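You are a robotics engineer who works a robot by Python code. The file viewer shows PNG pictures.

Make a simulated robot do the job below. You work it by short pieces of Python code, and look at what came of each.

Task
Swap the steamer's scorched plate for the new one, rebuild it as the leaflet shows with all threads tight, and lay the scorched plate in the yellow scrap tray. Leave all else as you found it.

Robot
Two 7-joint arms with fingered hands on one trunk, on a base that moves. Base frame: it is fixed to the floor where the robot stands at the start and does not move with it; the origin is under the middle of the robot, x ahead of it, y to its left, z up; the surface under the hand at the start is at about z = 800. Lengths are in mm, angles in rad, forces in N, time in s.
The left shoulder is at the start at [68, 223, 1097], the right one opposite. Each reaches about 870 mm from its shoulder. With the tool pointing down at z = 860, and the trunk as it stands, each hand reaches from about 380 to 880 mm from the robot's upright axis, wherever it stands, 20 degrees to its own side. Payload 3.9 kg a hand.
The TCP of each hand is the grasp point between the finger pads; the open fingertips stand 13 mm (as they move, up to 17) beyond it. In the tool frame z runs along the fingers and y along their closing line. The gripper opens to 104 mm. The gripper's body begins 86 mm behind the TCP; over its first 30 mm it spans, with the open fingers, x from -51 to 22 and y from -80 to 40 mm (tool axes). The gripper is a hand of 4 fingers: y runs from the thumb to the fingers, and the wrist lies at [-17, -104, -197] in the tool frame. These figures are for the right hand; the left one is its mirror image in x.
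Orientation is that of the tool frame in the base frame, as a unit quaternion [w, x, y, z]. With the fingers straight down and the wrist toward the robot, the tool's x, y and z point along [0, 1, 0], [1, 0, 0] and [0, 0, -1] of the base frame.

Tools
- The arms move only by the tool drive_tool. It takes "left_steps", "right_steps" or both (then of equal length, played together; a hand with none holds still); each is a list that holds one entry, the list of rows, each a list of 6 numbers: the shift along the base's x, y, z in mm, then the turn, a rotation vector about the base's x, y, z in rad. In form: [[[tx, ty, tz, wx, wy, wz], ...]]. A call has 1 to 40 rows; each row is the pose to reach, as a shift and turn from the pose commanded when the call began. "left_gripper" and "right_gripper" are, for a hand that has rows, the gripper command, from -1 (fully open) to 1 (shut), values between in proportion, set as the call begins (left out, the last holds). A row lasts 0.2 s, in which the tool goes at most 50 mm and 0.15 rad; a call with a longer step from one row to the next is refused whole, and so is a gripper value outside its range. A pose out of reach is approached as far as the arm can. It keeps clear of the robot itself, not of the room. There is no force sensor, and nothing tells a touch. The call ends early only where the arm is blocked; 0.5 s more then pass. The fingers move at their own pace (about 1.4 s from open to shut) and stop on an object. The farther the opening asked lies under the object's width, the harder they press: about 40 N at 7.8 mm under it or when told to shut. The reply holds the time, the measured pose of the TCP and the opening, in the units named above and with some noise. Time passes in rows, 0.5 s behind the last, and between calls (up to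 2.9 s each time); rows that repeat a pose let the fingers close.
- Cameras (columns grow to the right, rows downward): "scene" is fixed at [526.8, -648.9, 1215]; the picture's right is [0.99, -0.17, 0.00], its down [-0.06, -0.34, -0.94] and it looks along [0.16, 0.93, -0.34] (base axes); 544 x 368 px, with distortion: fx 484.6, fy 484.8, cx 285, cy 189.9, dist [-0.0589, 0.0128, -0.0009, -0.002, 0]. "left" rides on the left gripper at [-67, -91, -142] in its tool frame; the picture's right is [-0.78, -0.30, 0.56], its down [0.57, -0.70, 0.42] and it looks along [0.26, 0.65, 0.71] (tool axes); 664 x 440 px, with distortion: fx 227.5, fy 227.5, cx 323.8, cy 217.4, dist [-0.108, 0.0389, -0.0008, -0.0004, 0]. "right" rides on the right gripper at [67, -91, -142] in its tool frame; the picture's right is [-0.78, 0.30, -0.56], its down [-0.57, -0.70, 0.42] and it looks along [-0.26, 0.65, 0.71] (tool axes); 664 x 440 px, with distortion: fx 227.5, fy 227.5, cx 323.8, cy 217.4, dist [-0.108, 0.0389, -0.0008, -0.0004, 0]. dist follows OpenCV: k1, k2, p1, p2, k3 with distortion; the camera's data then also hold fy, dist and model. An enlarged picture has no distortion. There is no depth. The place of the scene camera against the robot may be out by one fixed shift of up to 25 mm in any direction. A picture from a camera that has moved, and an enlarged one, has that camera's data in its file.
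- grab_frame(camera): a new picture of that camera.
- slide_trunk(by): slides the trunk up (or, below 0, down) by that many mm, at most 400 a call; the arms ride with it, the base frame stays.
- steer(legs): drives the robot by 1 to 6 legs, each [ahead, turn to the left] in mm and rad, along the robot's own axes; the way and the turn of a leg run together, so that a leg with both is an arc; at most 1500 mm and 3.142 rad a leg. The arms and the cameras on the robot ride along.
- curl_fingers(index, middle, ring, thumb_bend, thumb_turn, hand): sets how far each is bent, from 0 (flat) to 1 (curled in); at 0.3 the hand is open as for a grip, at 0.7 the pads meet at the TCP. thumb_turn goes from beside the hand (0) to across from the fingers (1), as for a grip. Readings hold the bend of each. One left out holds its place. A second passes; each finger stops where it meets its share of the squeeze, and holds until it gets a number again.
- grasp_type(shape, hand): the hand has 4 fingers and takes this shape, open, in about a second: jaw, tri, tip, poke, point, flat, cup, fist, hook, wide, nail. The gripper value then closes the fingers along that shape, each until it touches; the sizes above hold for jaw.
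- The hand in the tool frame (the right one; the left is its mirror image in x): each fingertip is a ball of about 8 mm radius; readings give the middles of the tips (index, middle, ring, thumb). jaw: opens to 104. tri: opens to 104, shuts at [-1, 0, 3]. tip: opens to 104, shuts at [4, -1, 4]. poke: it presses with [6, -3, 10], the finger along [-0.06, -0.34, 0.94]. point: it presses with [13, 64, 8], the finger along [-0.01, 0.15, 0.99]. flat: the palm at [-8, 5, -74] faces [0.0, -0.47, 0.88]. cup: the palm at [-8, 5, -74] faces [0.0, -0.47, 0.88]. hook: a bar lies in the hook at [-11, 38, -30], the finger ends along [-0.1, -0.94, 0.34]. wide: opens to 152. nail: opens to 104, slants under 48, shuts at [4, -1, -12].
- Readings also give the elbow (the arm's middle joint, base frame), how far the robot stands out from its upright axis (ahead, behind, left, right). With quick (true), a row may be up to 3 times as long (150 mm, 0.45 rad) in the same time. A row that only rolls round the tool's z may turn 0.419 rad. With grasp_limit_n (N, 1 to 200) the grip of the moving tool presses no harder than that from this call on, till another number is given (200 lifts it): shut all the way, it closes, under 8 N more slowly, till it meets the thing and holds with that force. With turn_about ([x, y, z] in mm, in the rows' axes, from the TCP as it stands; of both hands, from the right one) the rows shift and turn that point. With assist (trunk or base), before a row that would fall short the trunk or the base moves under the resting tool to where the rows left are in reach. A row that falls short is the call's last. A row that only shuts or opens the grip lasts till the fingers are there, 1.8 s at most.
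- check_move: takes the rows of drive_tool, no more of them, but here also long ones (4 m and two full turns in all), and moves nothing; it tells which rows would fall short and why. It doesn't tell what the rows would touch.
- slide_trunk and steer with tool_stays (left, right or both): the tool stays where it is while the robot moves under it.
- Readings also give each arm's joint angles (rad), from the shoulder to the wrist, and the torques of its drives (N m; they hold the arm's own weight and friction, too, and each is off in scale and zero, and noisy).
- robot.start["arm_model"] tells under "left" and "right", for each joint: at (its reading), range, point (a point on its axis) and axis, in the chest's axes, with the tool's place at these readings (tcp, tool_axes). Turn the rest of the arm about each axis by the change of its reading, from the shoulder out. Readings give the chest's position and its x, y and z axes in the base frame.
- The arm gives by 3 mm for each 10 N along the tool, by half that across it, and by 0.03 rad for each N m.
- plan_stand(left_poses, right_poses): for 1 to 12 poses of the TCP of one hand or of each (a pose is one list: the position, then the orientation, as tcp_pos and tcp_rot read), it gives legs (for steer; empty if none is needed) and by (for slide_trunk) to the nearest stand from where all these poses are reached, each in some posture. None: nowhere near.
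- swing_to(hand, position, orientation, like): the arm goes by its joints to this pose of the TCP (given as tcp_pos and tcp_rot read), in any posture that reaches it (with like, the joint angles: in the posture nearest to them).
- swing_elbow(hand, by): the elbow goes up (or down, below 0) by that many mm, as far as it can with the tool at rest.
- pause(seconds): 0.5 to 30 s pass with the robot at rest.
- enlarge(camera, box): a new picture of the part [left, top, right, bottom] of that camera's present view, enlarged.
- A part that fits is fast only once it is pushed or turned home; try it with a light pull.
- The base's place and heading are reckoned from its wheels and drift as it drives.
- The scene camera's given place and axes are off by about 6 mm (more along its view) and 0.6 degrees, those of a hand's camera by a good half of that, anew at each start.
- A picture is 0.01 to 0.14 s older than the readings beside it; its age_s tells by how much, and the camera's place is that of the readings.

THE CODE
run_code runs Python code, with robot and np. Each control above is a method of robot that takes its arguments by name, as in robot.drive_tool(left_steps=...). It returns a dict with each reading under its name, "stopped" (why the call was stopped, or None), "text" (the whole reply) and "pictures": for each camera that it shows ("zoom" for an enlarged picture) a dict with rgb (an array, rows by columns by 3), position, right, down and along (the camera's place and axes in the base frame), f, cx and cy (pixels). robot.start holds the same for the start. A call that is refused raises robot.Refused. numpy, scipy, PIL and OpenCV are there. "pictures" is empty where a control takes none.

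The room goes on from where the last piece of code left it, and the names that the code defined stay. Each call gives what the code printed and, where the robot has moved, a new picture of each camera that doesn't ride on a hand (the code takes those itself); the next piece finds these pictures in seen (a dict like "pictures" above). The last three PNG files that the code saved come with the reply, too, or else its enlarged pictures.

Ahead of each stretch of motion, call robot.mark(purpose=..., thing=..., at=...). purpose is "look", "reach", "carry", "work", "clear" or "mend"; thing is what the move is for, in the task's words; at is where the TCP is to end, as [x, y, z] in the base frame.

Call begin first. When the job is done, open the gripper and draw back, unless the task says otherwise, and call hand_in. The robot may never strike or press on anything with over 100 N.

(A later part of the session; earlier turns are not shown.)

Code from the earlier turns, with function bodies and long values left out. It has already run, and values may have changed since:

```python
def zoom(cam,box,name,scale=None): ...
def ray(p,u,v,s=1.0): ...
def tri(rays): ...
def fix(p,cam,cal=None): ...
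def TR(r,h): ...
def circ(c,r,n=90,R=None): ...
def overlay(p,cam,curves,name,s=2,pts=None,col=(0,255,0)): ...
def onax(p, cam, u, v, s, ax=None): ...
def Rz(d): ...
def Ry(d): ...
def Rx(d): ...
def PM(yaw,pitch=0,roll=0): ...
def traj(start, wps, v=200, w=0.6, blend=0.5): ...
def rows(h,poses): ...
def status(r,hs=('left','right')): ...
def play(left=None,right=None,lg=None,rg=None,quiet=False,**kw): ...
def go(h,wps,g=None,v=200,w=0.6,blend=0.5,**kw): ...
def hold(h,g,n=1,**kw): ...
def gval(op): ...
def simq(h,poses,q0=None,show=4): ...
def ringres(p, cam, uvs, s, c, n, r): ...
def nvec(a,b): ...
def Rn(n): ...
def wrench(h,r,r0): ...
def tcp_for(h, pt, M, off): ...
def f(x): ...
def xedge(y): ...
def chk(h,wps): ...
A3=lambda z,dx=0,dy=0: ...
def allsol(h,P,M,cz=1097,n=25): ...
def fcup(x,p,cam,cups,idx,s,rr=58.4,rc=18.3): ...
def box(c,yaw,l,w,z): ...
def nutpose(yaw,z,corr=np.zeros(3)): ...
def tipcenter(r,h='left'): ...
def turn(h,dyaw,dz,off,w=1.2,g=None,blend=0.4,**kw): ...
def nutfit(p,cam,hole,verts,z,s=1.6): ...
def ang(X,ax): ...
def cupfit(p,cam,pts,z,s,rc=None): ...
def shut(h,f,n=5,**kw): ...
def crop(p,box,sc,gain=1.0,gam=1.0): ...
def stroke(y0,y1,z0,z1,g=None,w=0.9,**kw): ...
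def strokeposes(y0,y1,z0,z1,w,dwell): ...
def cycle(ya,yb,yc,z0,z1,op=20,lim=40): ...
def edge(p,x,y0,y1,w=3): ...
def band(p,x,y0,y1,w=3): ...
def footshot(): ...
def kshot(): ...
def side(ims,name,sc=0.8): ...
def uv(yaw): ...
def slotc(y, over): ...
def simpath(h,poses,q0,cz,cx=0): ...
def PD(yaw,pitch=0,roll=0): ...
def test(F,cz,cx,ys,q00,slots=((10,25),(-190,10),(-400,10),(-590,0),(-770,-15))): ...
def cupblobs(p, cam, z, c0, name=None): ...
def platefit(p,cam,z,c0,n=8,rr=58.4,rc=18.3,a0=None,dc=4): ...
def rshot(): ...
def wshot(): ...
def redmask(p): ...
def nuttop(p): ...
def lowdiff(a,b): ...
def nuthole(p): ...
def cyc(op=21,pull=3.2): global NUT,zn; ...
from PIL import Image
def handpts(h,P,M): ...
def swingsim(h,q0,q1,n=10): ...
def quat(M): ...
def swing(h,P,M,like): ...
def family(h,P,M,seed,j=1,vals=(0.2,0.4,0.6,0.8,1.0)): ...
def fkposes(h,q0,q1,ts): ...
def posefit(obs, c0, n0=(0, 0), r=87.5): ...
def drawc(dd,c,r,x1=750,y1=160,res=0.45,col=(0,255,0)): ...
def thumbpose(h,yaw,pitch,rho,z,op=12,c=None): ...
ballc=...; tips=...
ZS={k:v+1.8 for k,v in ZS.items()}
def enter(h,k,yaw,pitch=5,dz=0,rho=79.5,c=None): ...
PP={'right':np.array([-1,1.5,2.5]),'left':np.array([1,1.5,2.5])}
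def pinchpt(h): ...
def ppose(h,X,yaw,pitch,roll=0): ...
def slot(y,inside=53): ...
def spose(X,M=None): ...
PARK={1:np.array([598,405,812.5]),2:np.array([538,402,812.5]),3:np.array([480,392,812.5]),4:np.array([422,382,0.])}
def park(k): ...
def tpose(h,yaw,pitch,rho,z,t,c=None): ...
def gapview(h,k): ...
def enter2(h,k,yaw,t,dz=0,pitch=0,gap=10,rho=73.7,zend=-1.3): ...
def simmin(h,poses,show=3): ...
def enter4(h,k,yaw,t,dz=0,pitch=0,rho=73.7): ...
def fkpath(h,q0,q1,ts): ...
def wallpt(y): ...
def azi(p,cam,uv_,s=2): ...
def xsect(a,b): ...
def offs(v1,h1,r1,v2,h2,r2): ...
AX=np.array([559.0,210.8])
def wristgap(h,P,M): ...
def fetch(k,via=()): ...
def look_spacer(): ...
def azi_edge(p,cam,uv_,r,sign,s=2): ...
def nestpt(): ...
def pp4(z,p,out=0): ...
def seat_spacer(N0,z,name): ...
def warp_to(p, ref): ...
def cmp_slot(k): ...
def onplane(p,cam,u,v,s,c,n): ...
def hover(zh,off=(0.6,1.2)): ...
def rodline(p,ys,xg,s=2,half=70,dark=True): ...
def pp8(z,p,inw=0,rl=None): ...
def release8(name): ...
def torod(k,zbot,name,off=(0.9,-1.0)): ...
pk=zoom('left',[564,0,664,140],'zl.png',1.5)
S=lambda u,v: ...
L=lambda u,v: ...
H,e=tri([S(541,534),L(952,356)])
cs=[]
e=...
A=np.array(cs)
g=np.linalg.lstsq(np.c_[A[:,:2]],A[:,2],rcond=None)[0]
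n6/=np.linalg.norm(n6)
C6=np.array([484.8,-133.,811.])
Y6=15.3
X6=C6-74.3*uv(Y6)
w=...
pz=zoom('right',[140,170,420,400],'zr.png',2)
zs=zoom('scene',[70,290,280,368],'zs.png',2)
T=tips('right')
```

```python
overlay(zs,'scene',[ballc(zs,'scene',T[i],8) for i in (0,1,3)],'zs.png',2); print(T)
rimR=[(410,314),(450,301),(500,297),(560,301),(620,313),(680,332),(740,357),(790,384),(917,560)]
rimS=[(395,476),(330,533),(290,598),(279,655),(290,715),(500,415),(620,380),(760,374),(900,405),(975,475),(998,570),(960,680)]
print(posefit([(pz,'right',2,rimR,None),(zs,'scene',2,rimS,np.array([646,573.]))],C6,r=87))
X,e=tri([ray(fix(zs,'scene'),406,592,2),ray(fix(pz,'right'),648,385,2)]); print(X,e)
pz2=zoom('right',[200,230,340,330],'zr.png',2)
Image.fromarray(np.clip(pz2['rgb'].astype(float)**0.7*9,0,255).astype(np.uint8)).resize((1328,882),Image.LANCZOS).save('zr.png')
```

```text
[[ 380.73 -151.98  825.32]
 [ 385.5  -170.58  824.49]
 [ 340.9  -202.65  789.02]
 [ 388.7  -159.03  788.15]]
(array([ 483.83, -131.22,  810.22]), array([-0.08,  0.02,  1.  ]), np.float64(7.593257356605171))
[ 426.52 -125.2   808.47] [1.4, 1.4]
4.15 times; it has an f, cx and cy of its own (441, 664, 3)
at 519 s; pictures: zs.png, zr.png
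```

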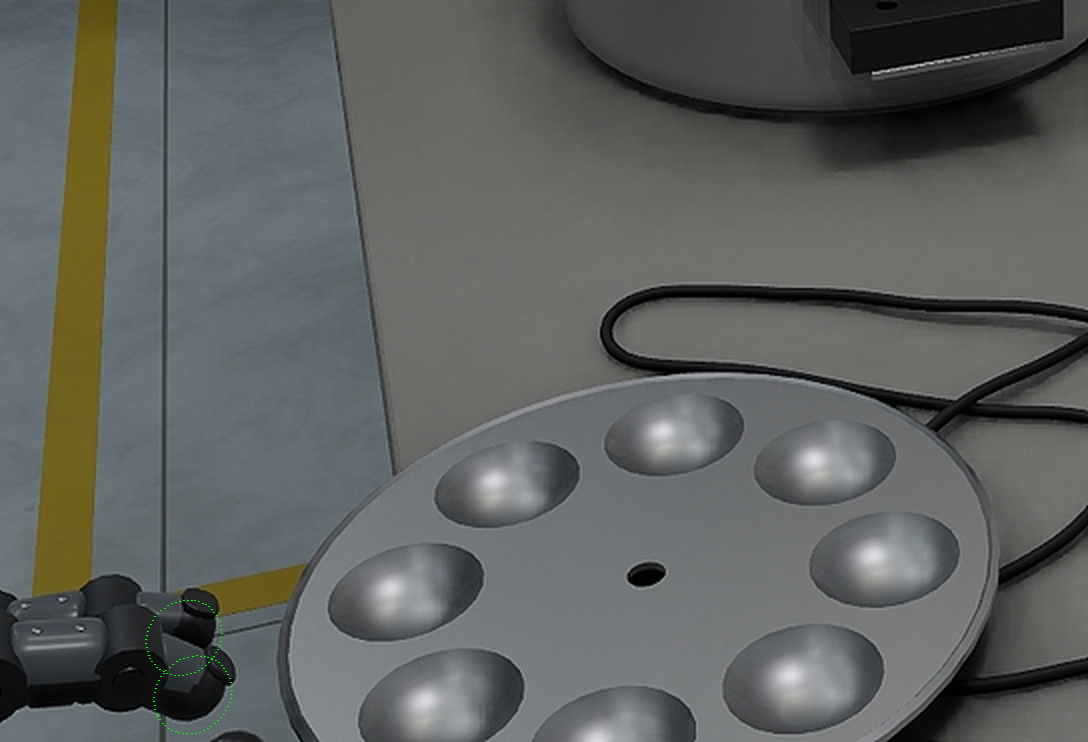

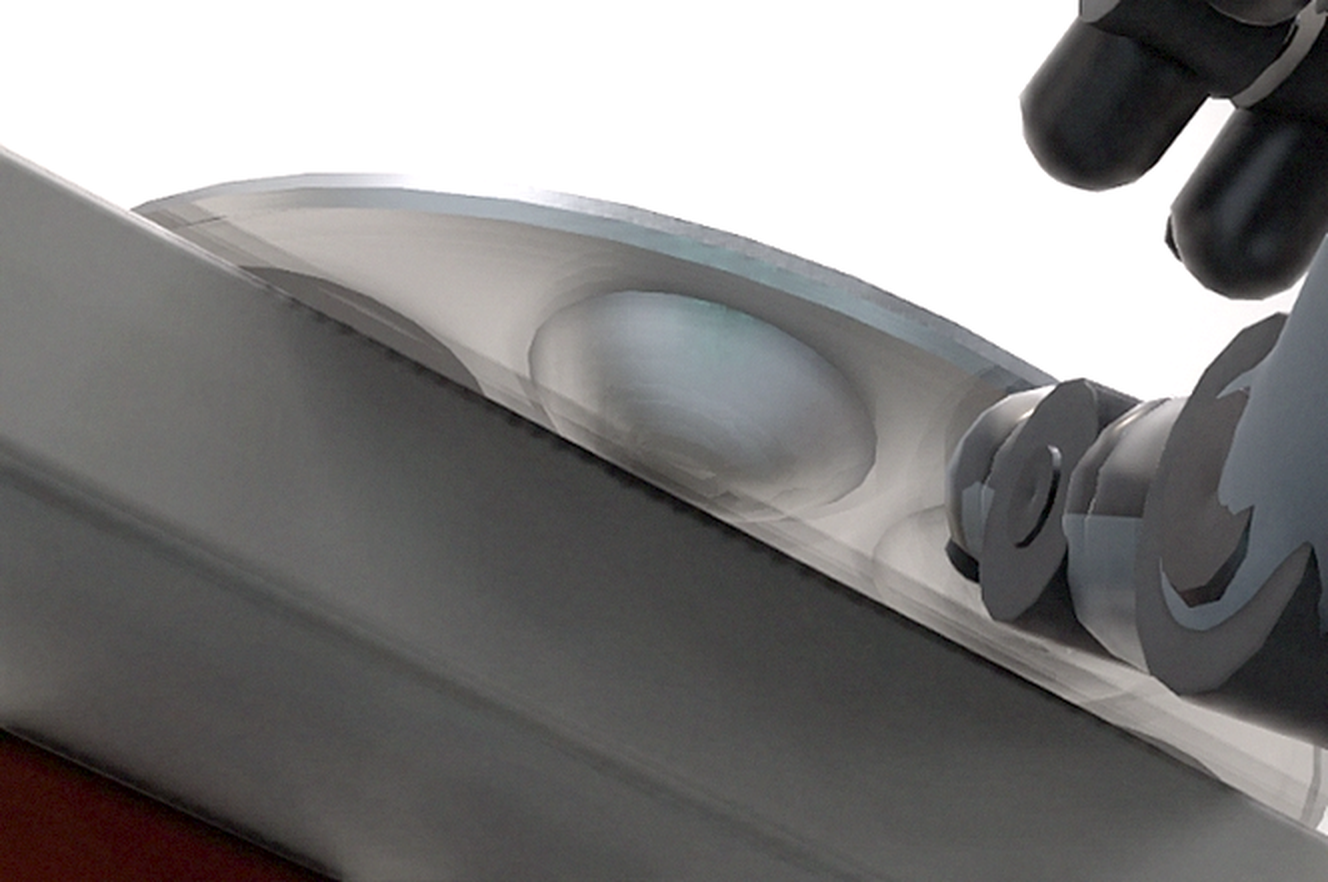

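```python
X6=np.array([413.3,-153.3,806.3])
r=go('right',[(*ppose('right',X6,Y6,12),50)],blend=0.3)
r=shut('right',40,4)
robot.mark(purpose='carry',thing='sixth plate',at=[490.,186.,1050.])
r=go('right',[(*ppose('right',X6+[0,0,14],Y6,18),30),(*ppose('right',X6+[0,0,62],Y6,19),80)],blend=0.3); print(r['right_fingertips'])
pz=zoom('right',[140,170,420,400],'zr.png',1.5); zs=zoom('scene',[80,250,330,368],'zs.png',2)
```

```text
right P [ 411.5 -153.4  803.4] err [ 0.5 -0.5 -0.9] [-0.1  0.2 -0.4] open 18.0 q [0.2, 0.91, -1.42, 1.82, 1.0, 1.74, -0.8] elbow [129.7, -432.0, 911.4]
t 520.0 chest [-1.3, 0.1, 1104.0] stopped None
shut right 0.1 [[7.6, 6.7, 4.0], [-11.8, 8.8, 3.5], [-29.9, -6.8, -61.8], [-0.2, -3.9, 1.2]] t 521.7
right P [ 412.2 -152.5  865.2] err [ 1.   0.3 -0.9] [-0.1  0.4 -0.2] open 0.1 q [0.16, 0.96, -1.32, 1.94, 0.92, 1.71, -0.82] elbow [120.9, -443.1, 919.9]
t 523.5 chest [-1.1, 0.1, 1103.7] stopped None
[[6.9, 7.7, 4.2], [-11.8, 8.8, 3.5], [-29.9, -3.7, -63.7], [-1.1, -3.1, 0.6]]
1.78 times; it has an f, cx and cy of its own (441, 664, 3)
2.14 times; it has an f, cx and cy of its own (371, 544, 3)
at 524 s; pictures: scene, zr.png, zs.png
```

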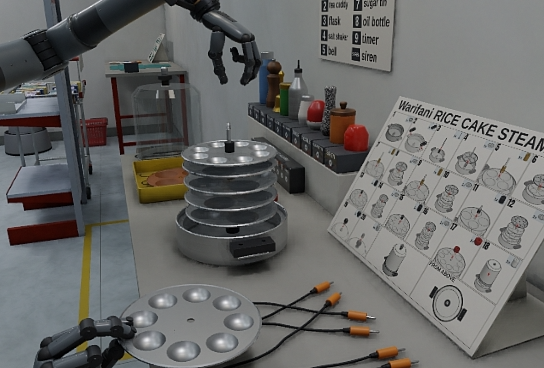

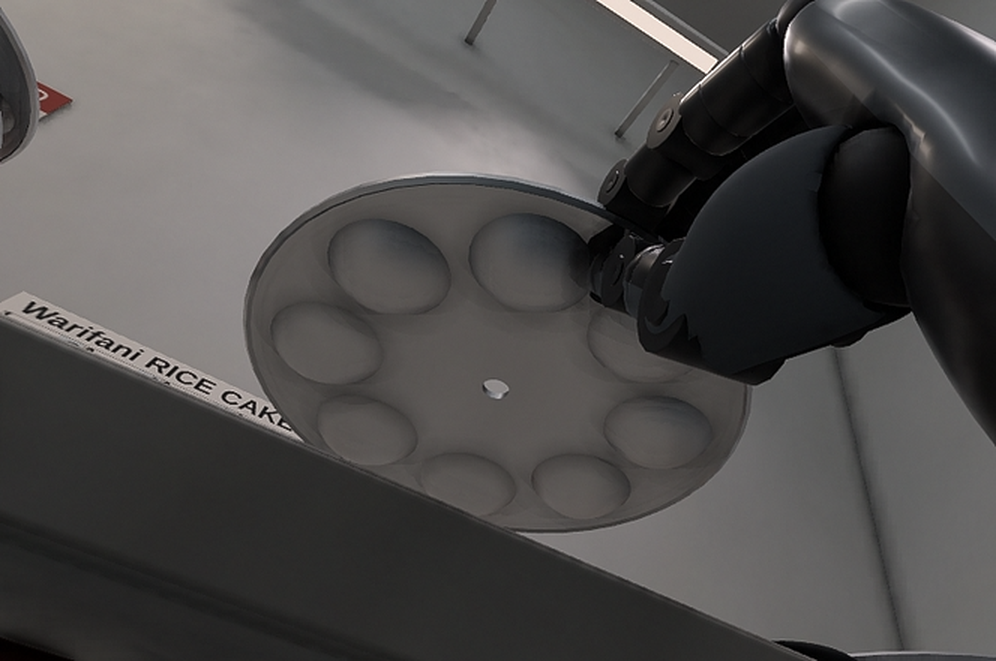

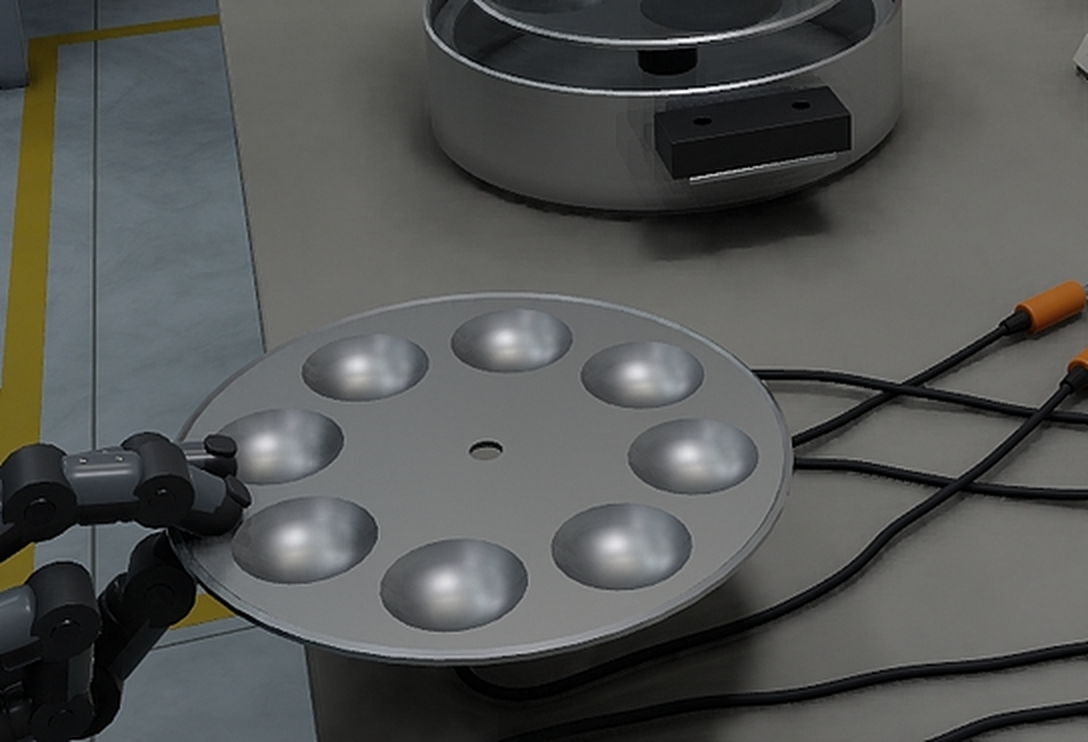

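```python
P,M=TR(r,'right'); Xp=P+M@PP['right']
rim=[(300,213),(350,187),(440,174),(520,183),(580,201),(244,330),(262,390),(750,400),(735,452),(690,497),(620,524),(550,532),(262,258)]
rim2=[(300,332),(400,300),(500,292),(620,307),(740,360),(795,460),(740,570),(600,645),(450,665),(300,640),(215,390)]
H,e=tri([ray(fix(zs,'scene'),486,450,2),ray(fix(pz,'right'),496,389,1.5)]); print(H,e,Rz(-Y6)@(H-Xp))
for obs in ([(pz,'right',1.5,rim,np.array([496,389.]))],[(pz,'right',1.5,rim,np.array([496,389.])),(zs,'scene',2,rim2,np.array([486,450.]))]):
    c,n,e=posefit(obs,H,r=86.5); print(c,n,round(e,2),Rz(-Y6)@(c-Xp),np.degrees(np.arcsin((Rz(-Y6)@n)[:2])))
for uv_ in [(365,367),(512,340),(642,374),(693,456),(622,546),(454,585),(305,540)]:
    q=onplane(zs,'scene',*uv_,2,c,n)-onplane(zs,'scene',486,450,2,c,n); print(np.linalg.norm(q).round(1),(np.degrees(np.arctan2(q[1],q[0]))%45).round(1))
```

```text
[ 484.1  -134.29  861.99] [2.8, 2.8] [72.27 -0.4  -5.43]
[ 487.09 -135.55  860.99] [ 0.06 -0.01  1.  ] 1.42 [74.82 -2.41 -6.42] [ 3.24 -1.26]
[ 485.11 -134.26  862.47] [ 0.06 -0.01  1.  ] 8.12 [73.26 -0.64 -4.95] [ 3.25 -1.45]
57.5 38.0
57.1 37.2
57.5 36.9
58.1 36.9
58.2 37.3
58.2 37.2
58.4 37.6
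at 524 s; pictures: none, as the robot has not moved
```

```python
HOLE=M.T@(Rz(Y6)@np.array([73.7,-1.5,-5.2]))
YW,PT,RL=20.5,21,-1
XN=hover(1050,(0.8,1.2)); print(XN)
w=[ppose('right',[432,-90,965],17,20,0),ppose('right',[475,35,1068],19,21,-1),ppose('right',XN+[0,-25,14],YW,PT,RL),(*ppose('right',XN,YW,PT,RL),60)]
print([round(wristgap('right',*x[:2])) for x in w]); assert chk('right',w)
r=go('right',w,v=190); print(r['right_fingertips'])
zs=zoom('scene',[190,85,290,160],'zs.png',2); pz=zoom('right',[235,280,315,360],'zr.png',2); pk=zoom('left',[400,70,620,240],'zl.png',1.5)
```

```text
[ 490.03  187.75 1052.13]
[139, 122, 103, 88]
every row is in reach
right P [ 486.5  187.2 1049.1] err [-1.5 -0.8 -0.7] [ 0.4 -0.2 -0.5] open 0.1 q [0.66, 0.16, -1.24, 1.75, 1.21, 1.21, -1.31] elbow [265.2, -220.1, 880.5]
t 527.2 chest [-1.1, 0.3, 1103.4] stopped None
[[6.6, 7.6, 3.7], [-11.8, 8.8, 3.5], [-29.9, -3.7, -63.7], [-0.1, -3.7, 1.4]]
4.93 times; it has an f, cx and cy of its own (371, 544, 3)
5.05 times; it has an f, cx and cy of its own (441, 664, 3)
2.40 times; it has an f, cx and cy of its own (441, 664, 3)
at 527 s; pictures: scene, zs.png, zr.png, zl.png
```

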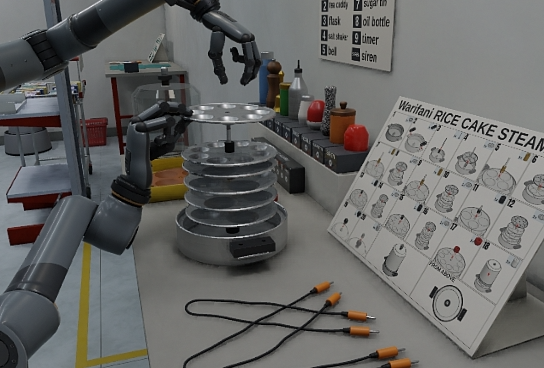

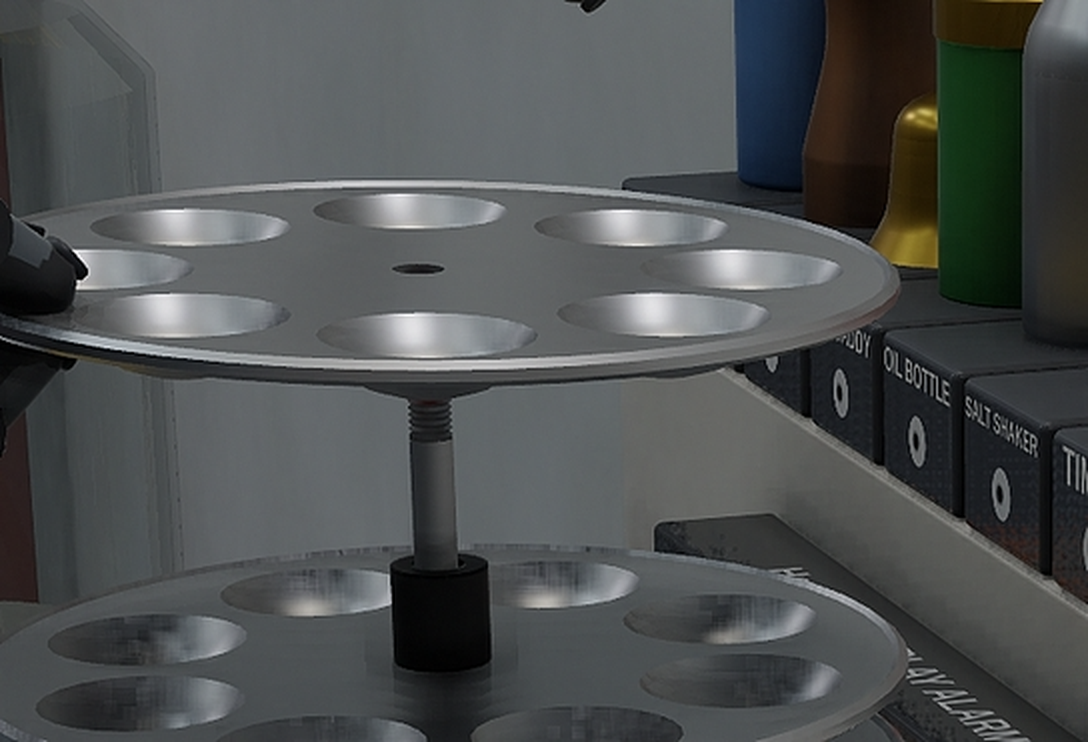

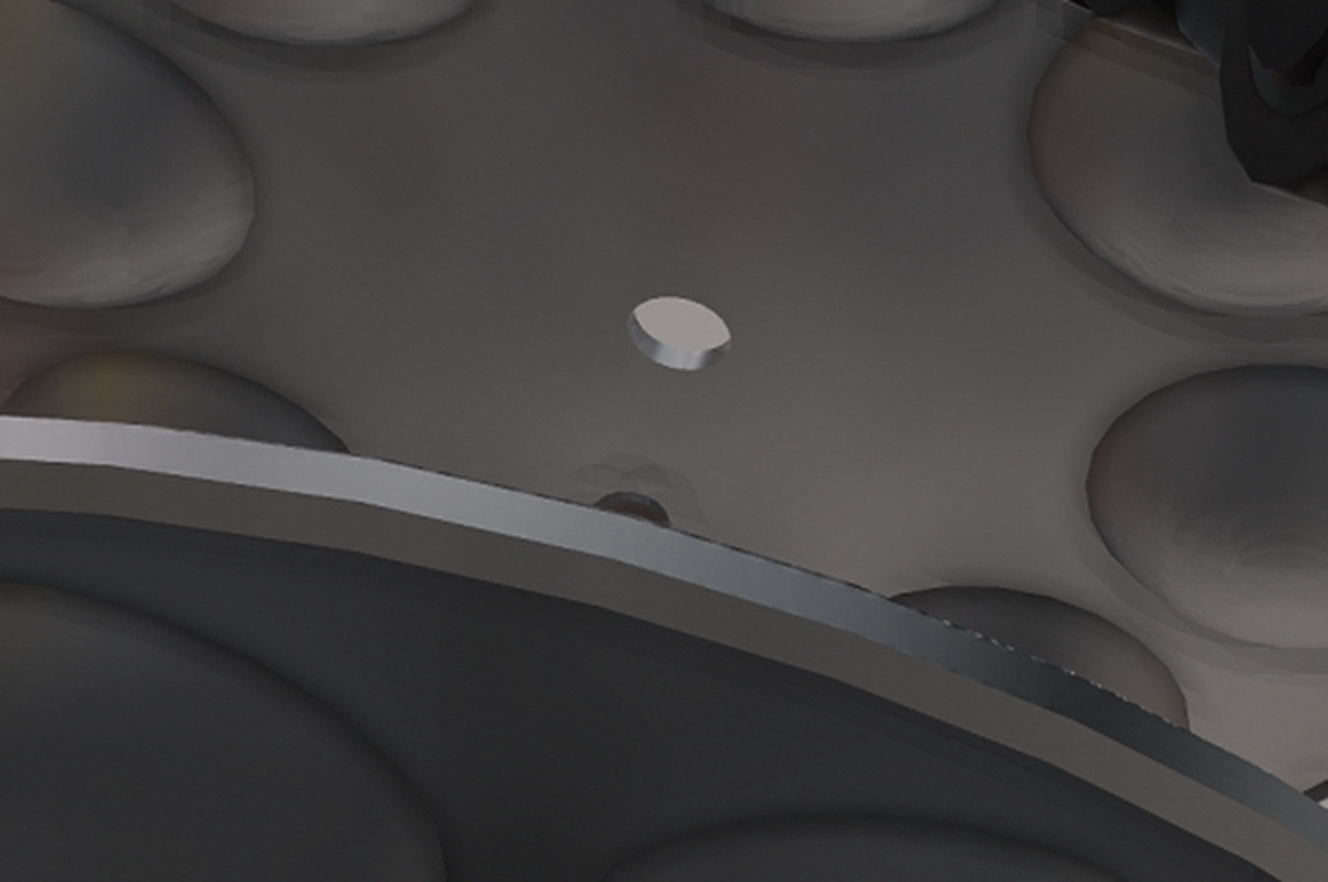

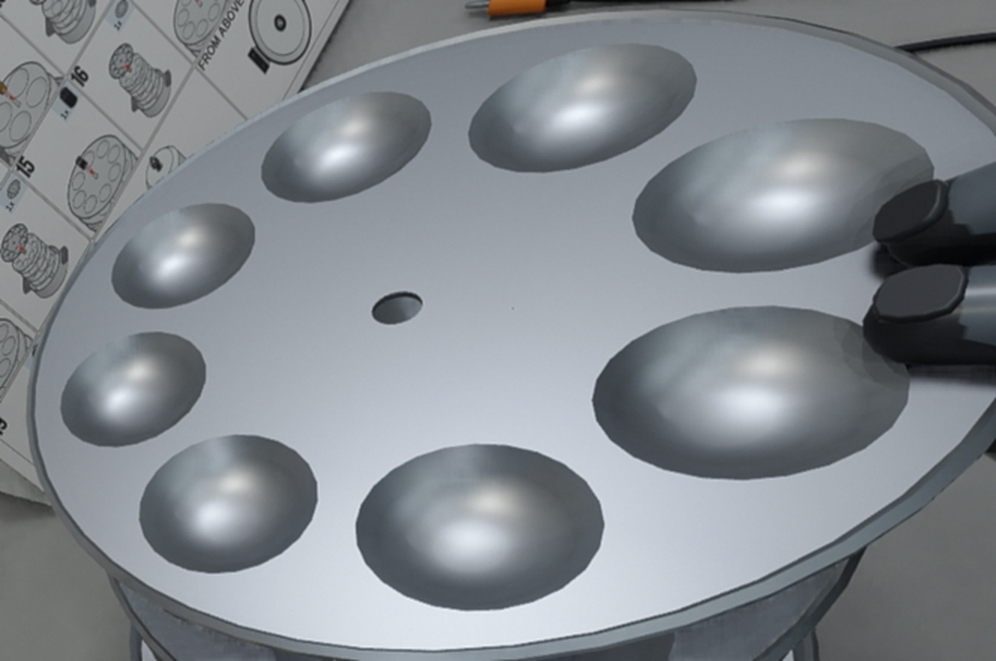

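```python
d=offs((zs,'scene'),(418.5,269),[(432,440),(436,560)],(pz,'right'),(679.5,333),[(631,517)]); print(d,onax(zs,'scene',418.5,269,2))
pko=robot.enlarge(camera='left',box=[400,120,620,290])['pictures']['zoom']
Hh,e=tri([ray(fix(zs,'scene'),418.5,269,2),ray(fix(pk,'left'),397,308,1.5)]); Rr,e2=tri([ray(fix(zs,'scene'),427.5,374,2),ray(fix(pko,'left'),262,107,1)]); print(Hh,e,Rr,e2,Rr-Hh)
print(platefit(pk,'left',1050,AX+[0.7,2.2]))
```

```text
hole [558.66 213.16] rod [[559.77, 212.31], [559.62, 212.32]]
[ 1.11 -0.85] [  -0.48 1050.93]
[ 559.17  213.53 1050.64] [0.5, 0.5] [ 560.29  213.17 1031.81] [0.9, 0.9] [  1.12  -0.36 -18.83]
(array([560.46, 212.7 ,  42.96]), np.float64(4.344261086063514))
at 527 s; pictures: 832_zoom.png
```

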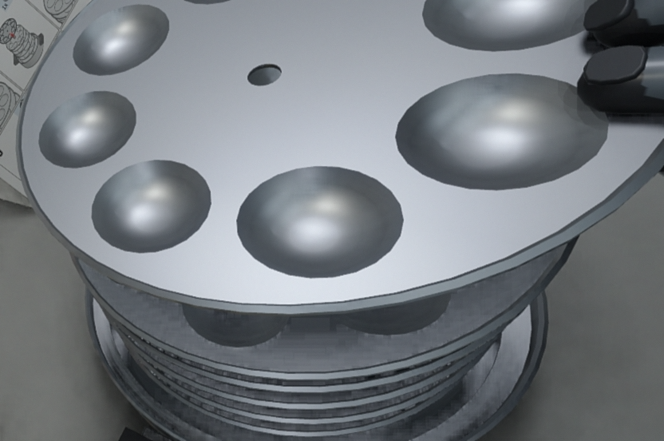

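```python
XN=XN+[0.7,-0.4,0]
r=go('right',[(*ppose('right',XN+[0,0,-13],YW,PT,RL),35),(*ppose('right',XN+[0,0,-23],YW,PT,RL),20)],blend=0.3)
zs=zoom('scene',[190,85,290,160],'zs.png',2); pk=zoom('left',[450,115,530,175],'zl.png',1.5)
```

```text
right P [ 488.2  186.2 1026.6] err [-0.5 -1.4 -0.2] [ 0.4 -0.2 -0.5] open 0.1 q [0.65, 0.15, -1.26, 1.7, 1.18, 1.25, -1.26] elbow [258.6, -216.7, 878.4]
t 528.7 chest [-1.1, 0.3, 1103.4] stopped None
4.93 times; it has an f, cx and cy of its own (371, 544, 3)
6.63 times; it has an f, cx and cy of its own (441, 664, 3)
at 529 s; pictures: scene, zs.png, zl.png
```

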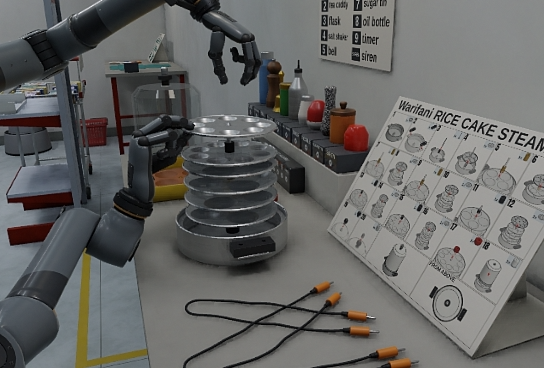

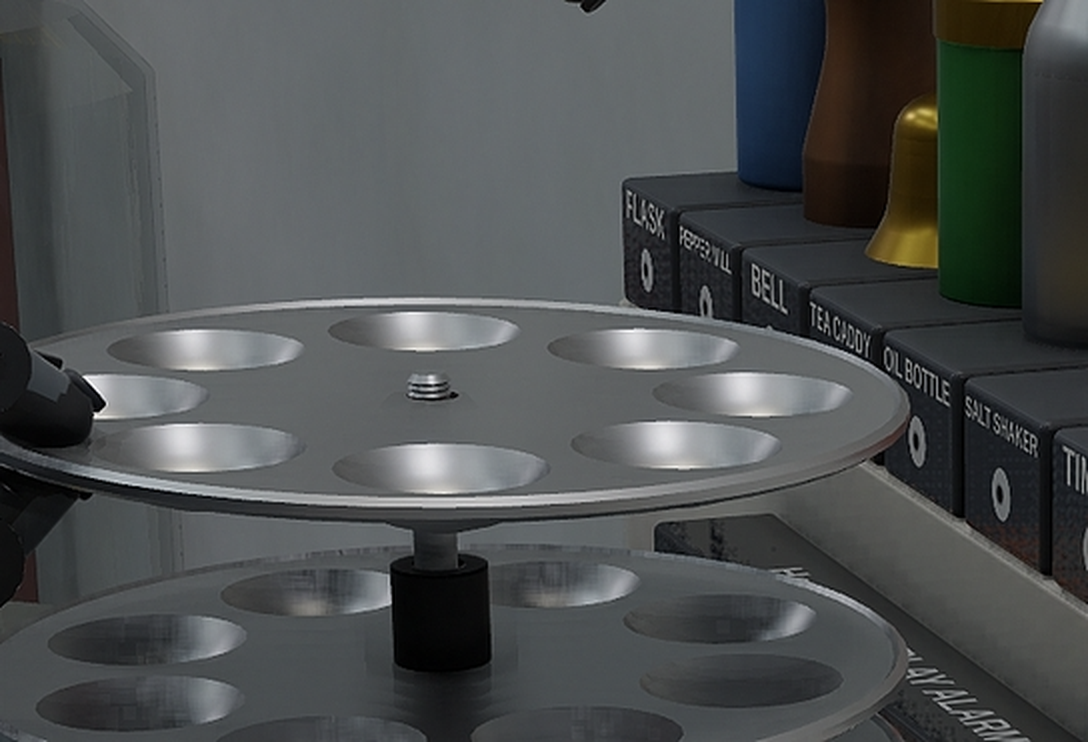

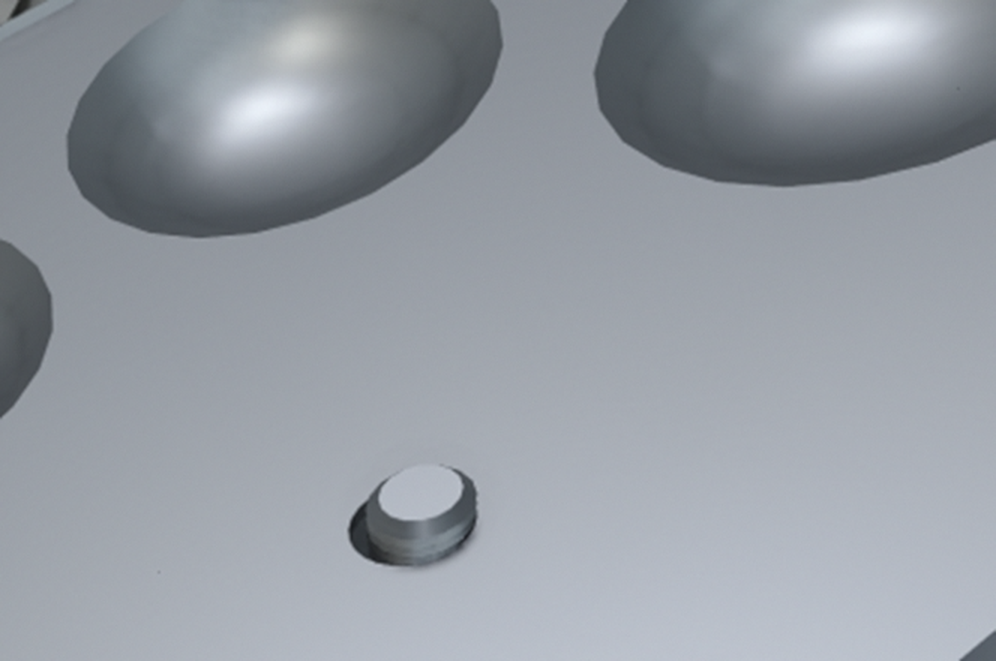

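```python
Z=ZS[6]
w=[(*pp8(Z+24,16,-0.3),35),(*pp8(Z+17.5,11,0.5),35),(*pp8(Z+14.5,6,0.5,-1),25),(*pp8(Z+13,0,0.3,-0.5),25)]
print([round(wristgap('right',*x[:2])) for x in w]); assert chk('right',w)
r=go('right',w,w=0.35,blend=0.3)
zs=zoom('scene',[160,100,300,200],'zs.png',2); print(r['right_fingertips'])
```

```text
[80, 94, 111, 133]
every row is in reach
right P [ 488.4  187.5 1009.5] err [ 0.1 -0.  -0.5] [ 0.2 -0.2  0.1] open 0.1 q [0.5, 0.18, -1.14, 1.98, 1.58, 0.98, -1.61] elbow [229.7, -237.0, 851.0]
t 530.4 chest [-0.4, 0.3, 1102.7] stopped None
3.70 times; it has an f, cx and cy of its own (371, 544, 3)
[[6.6, 7.6, 3.7], [-11.6, 7.0, 3.0], [-29.9, -3.7, -63.7], [0.2, -5.1, 1.3]]
at 530 s; pictures: scene, zs.png
```

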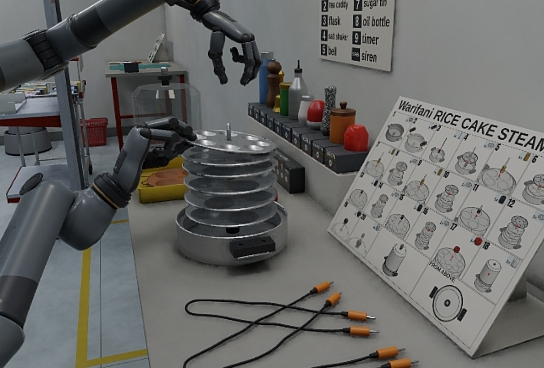

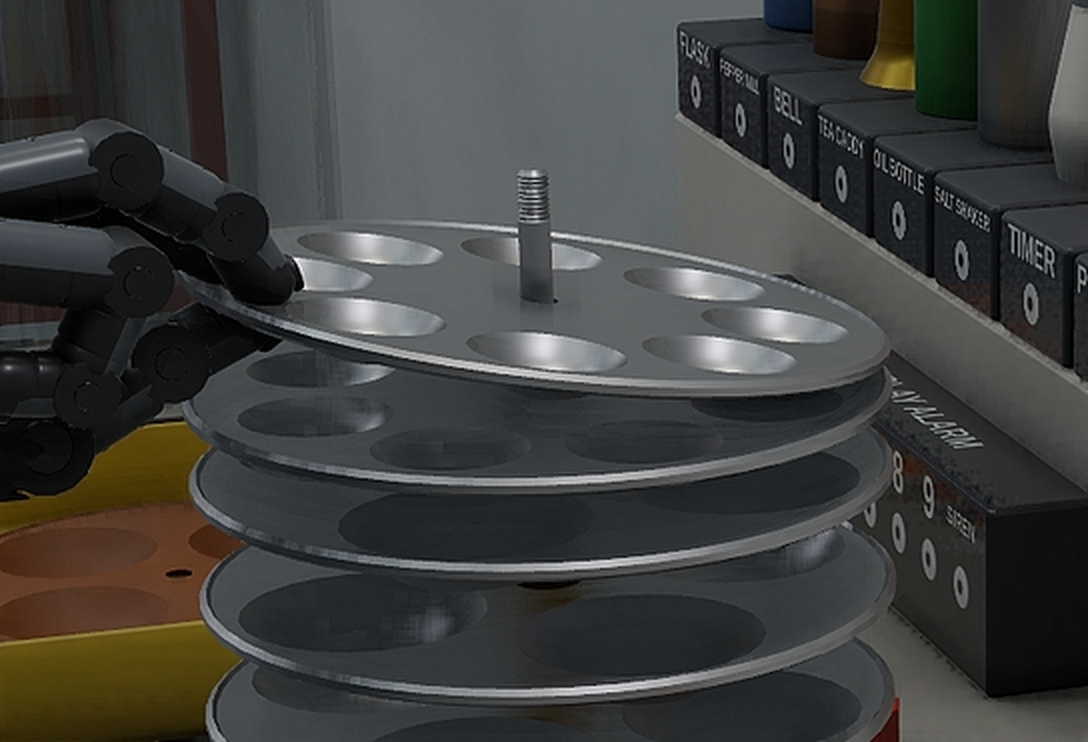

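```python
zs,pk=release8('sixth plate')
print(platefit(pk,'left',ZS[6],AX+[0.7,2.2]))
```

```text
right P [ 455.1  173.5 1001.1] err [ 0.5 -1.4 -0.2] [ 0.1  0.2 -0.3] open 10.5 q [0.44, 0.23, -1.21, 2.07, 1.54, 1.03, -1.64] elbow [207.8, -252.2, 849.8]
t 533.5 chest [0.8, -0.2, 1103.7] stopped None
3.70 times; it has an f, cx and cy of its own (371, 544, 3)
2.41 times; it has an f, cx and cy of its own (441, 664, 3)
(array([560.91, 212.83,  42.5 ]), np.float64(5.911711866556612))
at 533 s; pictures: scene, zs.png, zl.png
```

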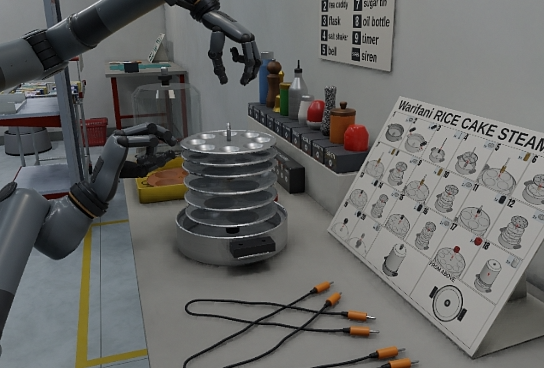

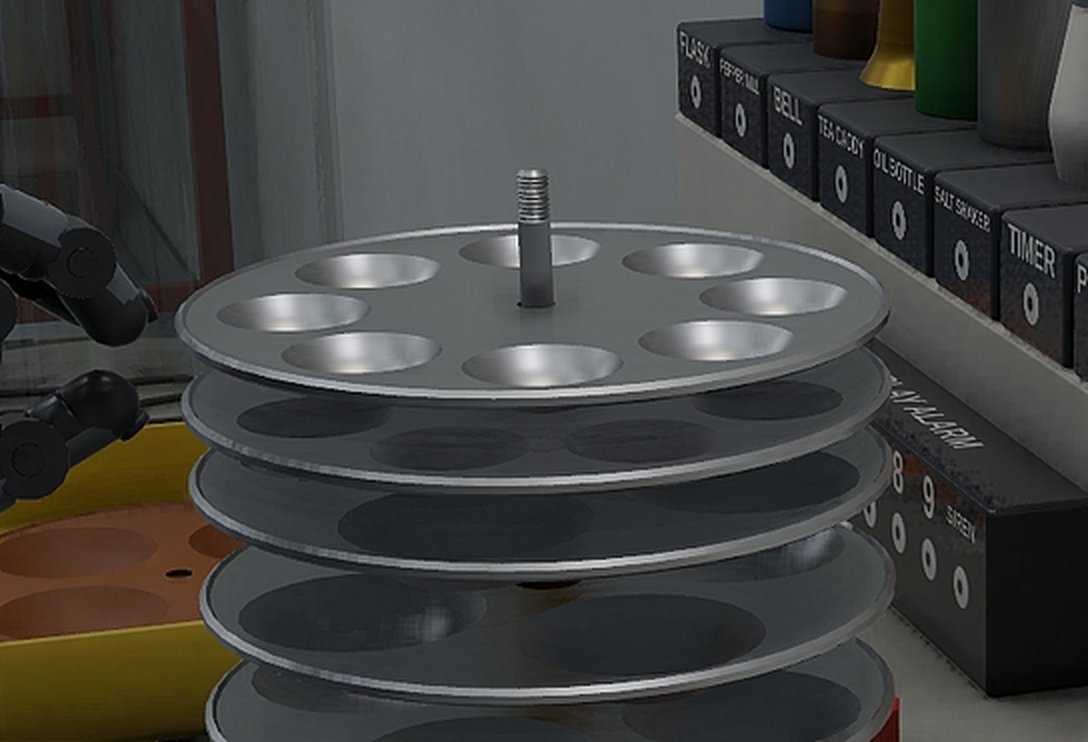

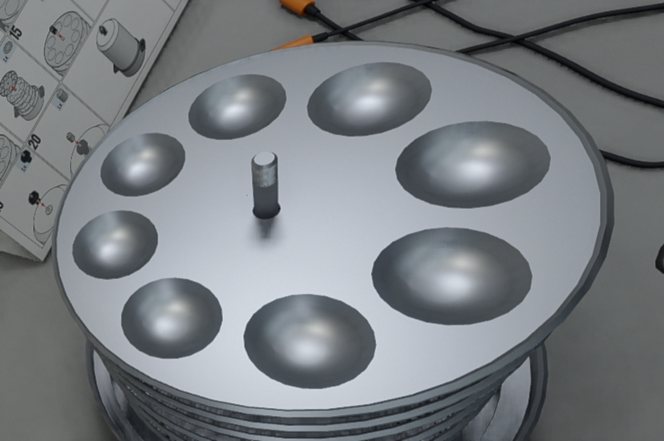

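```python
PARK[1]=PARK[1]+[0.6,1.3,0]
robot.mark(purpose='reach',thing='black spacer',at=[*map(float,PARK[1])])
fetch(1)
```

```text
every row is in reach
left P [597.8 405.7 816.5] err [0.6 0.2 0.7] [0.  0.2 0. ] open 26.9 q [0.38, 1.36, -0.5, 1.75, 1.35, -0.83, 0.04] elbow [160.3, 496.8, 1048.6]
t 536.0 chest [0.8, -0.1, 1103.3] stopped None
3.89 times; it has an f, cx and cy of its own (441, 664, 3)
then [597.4 405.5 815.4]
at 536 s; pictures: scene, zl1.png
```

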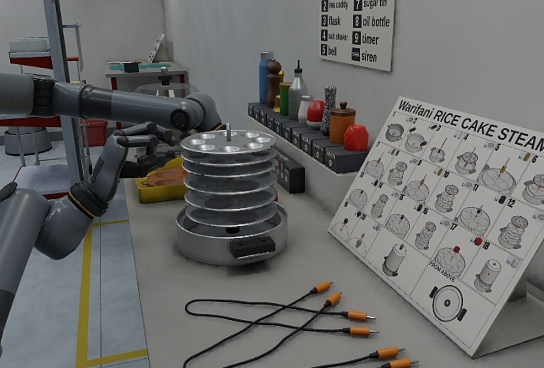

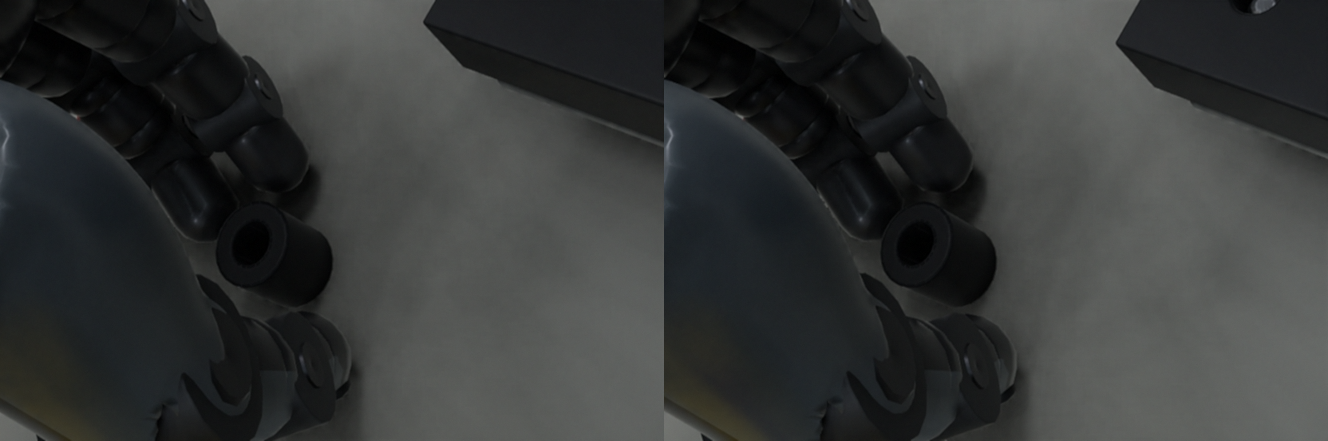

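```python
def torod(k,zbot,name,off=(0.9,-1.0)):
    X=PARK[k]; r=hold('left',gval(9),3,quiet=True); print(r['left_opening'],r['left_fingertips'])
    robot.mark(purpose='carry',thing=name,at=[*map(float,AX),1015.])
    top=A3(1032+zbot+6)+[off[0],off[1],0]
    w=[(*spose(X+[0,0,35]),90),spose(X+[0.3*(AX[0]-X[0]),-5,230]),spose(top+[0,70,22]),spose(top+[0,0,14]),(*spose(top),50)]
    assert chk('left',w)
    r=go('left',w,v=220); print(r['left_fingertips'])
    return look_spacer()
zs,pz=torod(1,13,'black spacer')
Image.fromarray(np.clip(pz['rgb'].astype(float)**0.7*7,0,255).astype(np.uint8)).resize((1328,882),Image.LANCZOS).save('zl.png')
```

```text
10.7 [[-8.0, 10.5, 3.7], [10.7, 11.6, 3.4], [30.3, -6.1, -62.0], [0.4, -12.6, 2.1]]
every row is in reach
left P [ 558.1  208.8 1054.1] err [-0.4 -0.2 -0.2] [0.2 0.3 0. ] open 10.3 q [0.93, 1.36, -0.49, 2.14, 1.38, -1.38, 0.62] elbow [223.5, 475.4, 1108.3]
t 541.0 chest [-0.1, 0.1, 1100.9] stopped None
[[-8.0, 10.5, 3.7], [10.9, 11.2, 4.1], [30.4, -5.0, -63.8], [0.0, -14.6, 1.5]]
8.21 times; it has an f, cx and cy of its own (371, 544, 3)
6.20 times; it has an f, cx and cy of its own (441, 664, 3)
at 541 s; pictures: scene, zs.png, zl.png
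```

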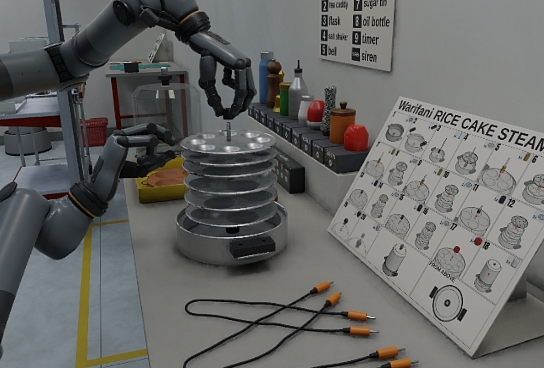

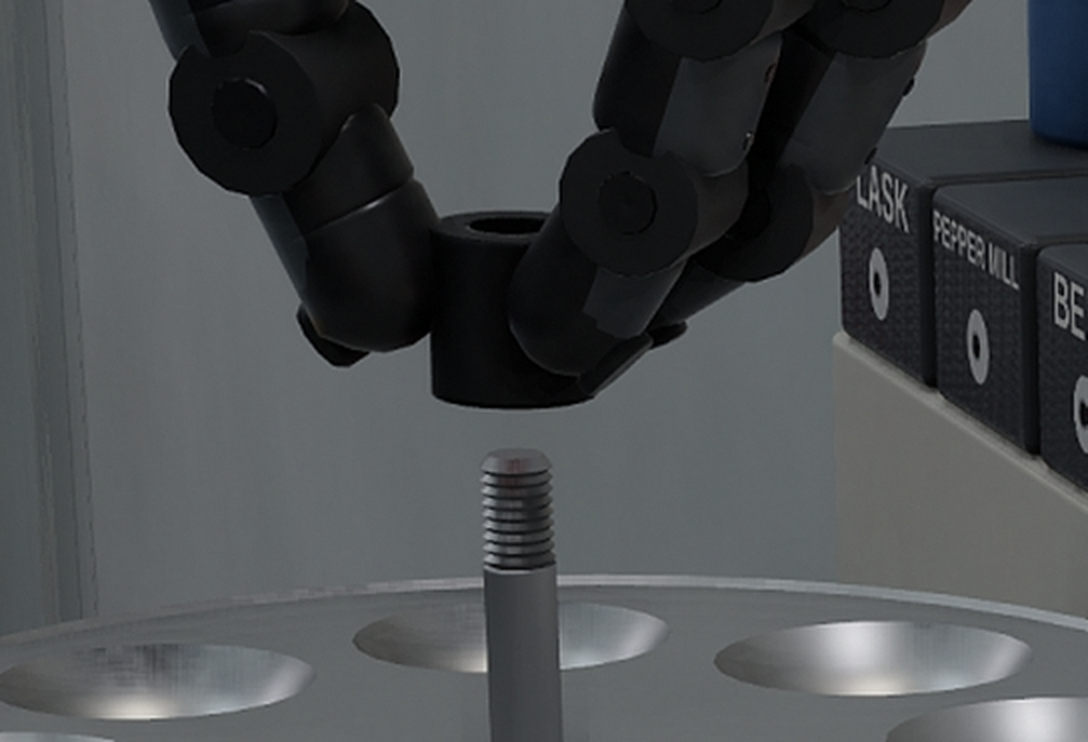

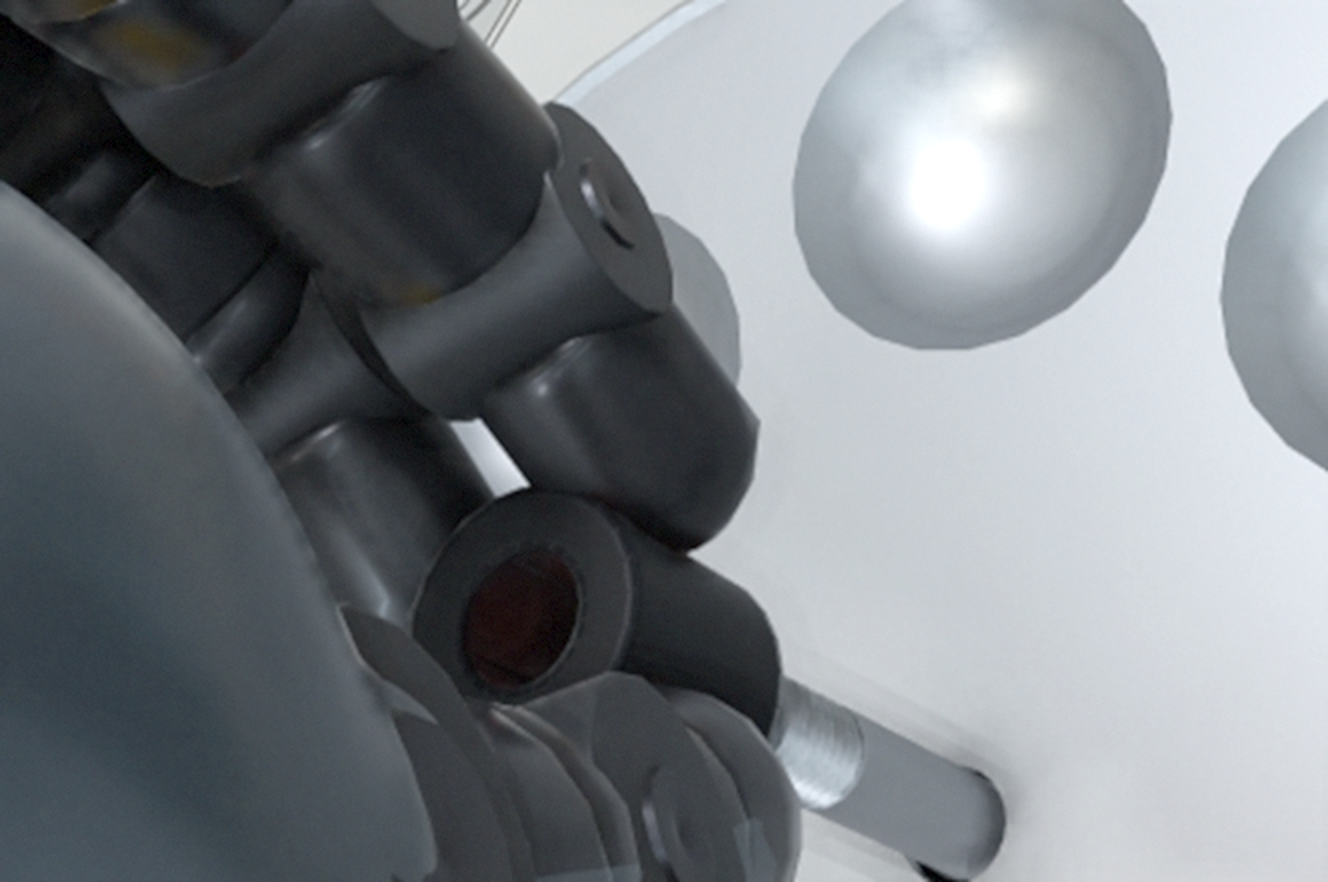

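```python
a=xsect(azi(zs,'scene',(515,390)),azi_edge(pz,'left',(725,580),9.2,1)); b=xsect(azi(zs,'scene',(517,480)),azi_edge(pz,'left',(900,737),4,1)); print(a,b,b-a)
d2=offs((zs,'scene'),(508,226),[(517,480)],(pz,'left'),(521,619),[(880,787)]); print(d2)
d=0.6*(b-a)+0.4*d2; print(d)
assert np.linalg.norm(d)<1.8
N0=nestpt()+[d[0]-0.3,d[1],0]
r=go('left',[(*spose(N0+[0,0,-3]),15),(*spose(N0+[0,0,-14]),20)],blend=0.3); print(r['left_fingertips'])
zs,pz=look_spacer()
```

```text
[559.93 213.7 ] [559.67 212.31] [-0.26 -1.39]
hole [559.82 212.48] rod [[559.66, 212.21]]
[-0.16 -0.27]
[-0.22 -0.94]
left P [ 558.4  208.7 1038.9] err [ 0.4  0.6 -1.4] [0.2 0.1 0. ] open 10.3 q [0.89, 1.36, -0.5, 2.16, 1.35, -1.35, 0.63] elbow [221.8, 479.2, 1108.3]
t 542.5 chest [-0.1, 0.0, 1100.9] stopped None
[[-8.0, 10.5, 3.7], [10.9, 11.2, 4.1], [30.4, -5.0, -63.8], [0.0, -14.6, 1.5]]
8.21 times; it has an f, cx and cy of its own (371, 544, 3)
6.20 times; it has an f, cx and cy of its own (441, 664, 3)
at 543 s; pictures: scene, zs.png, zl.png
```

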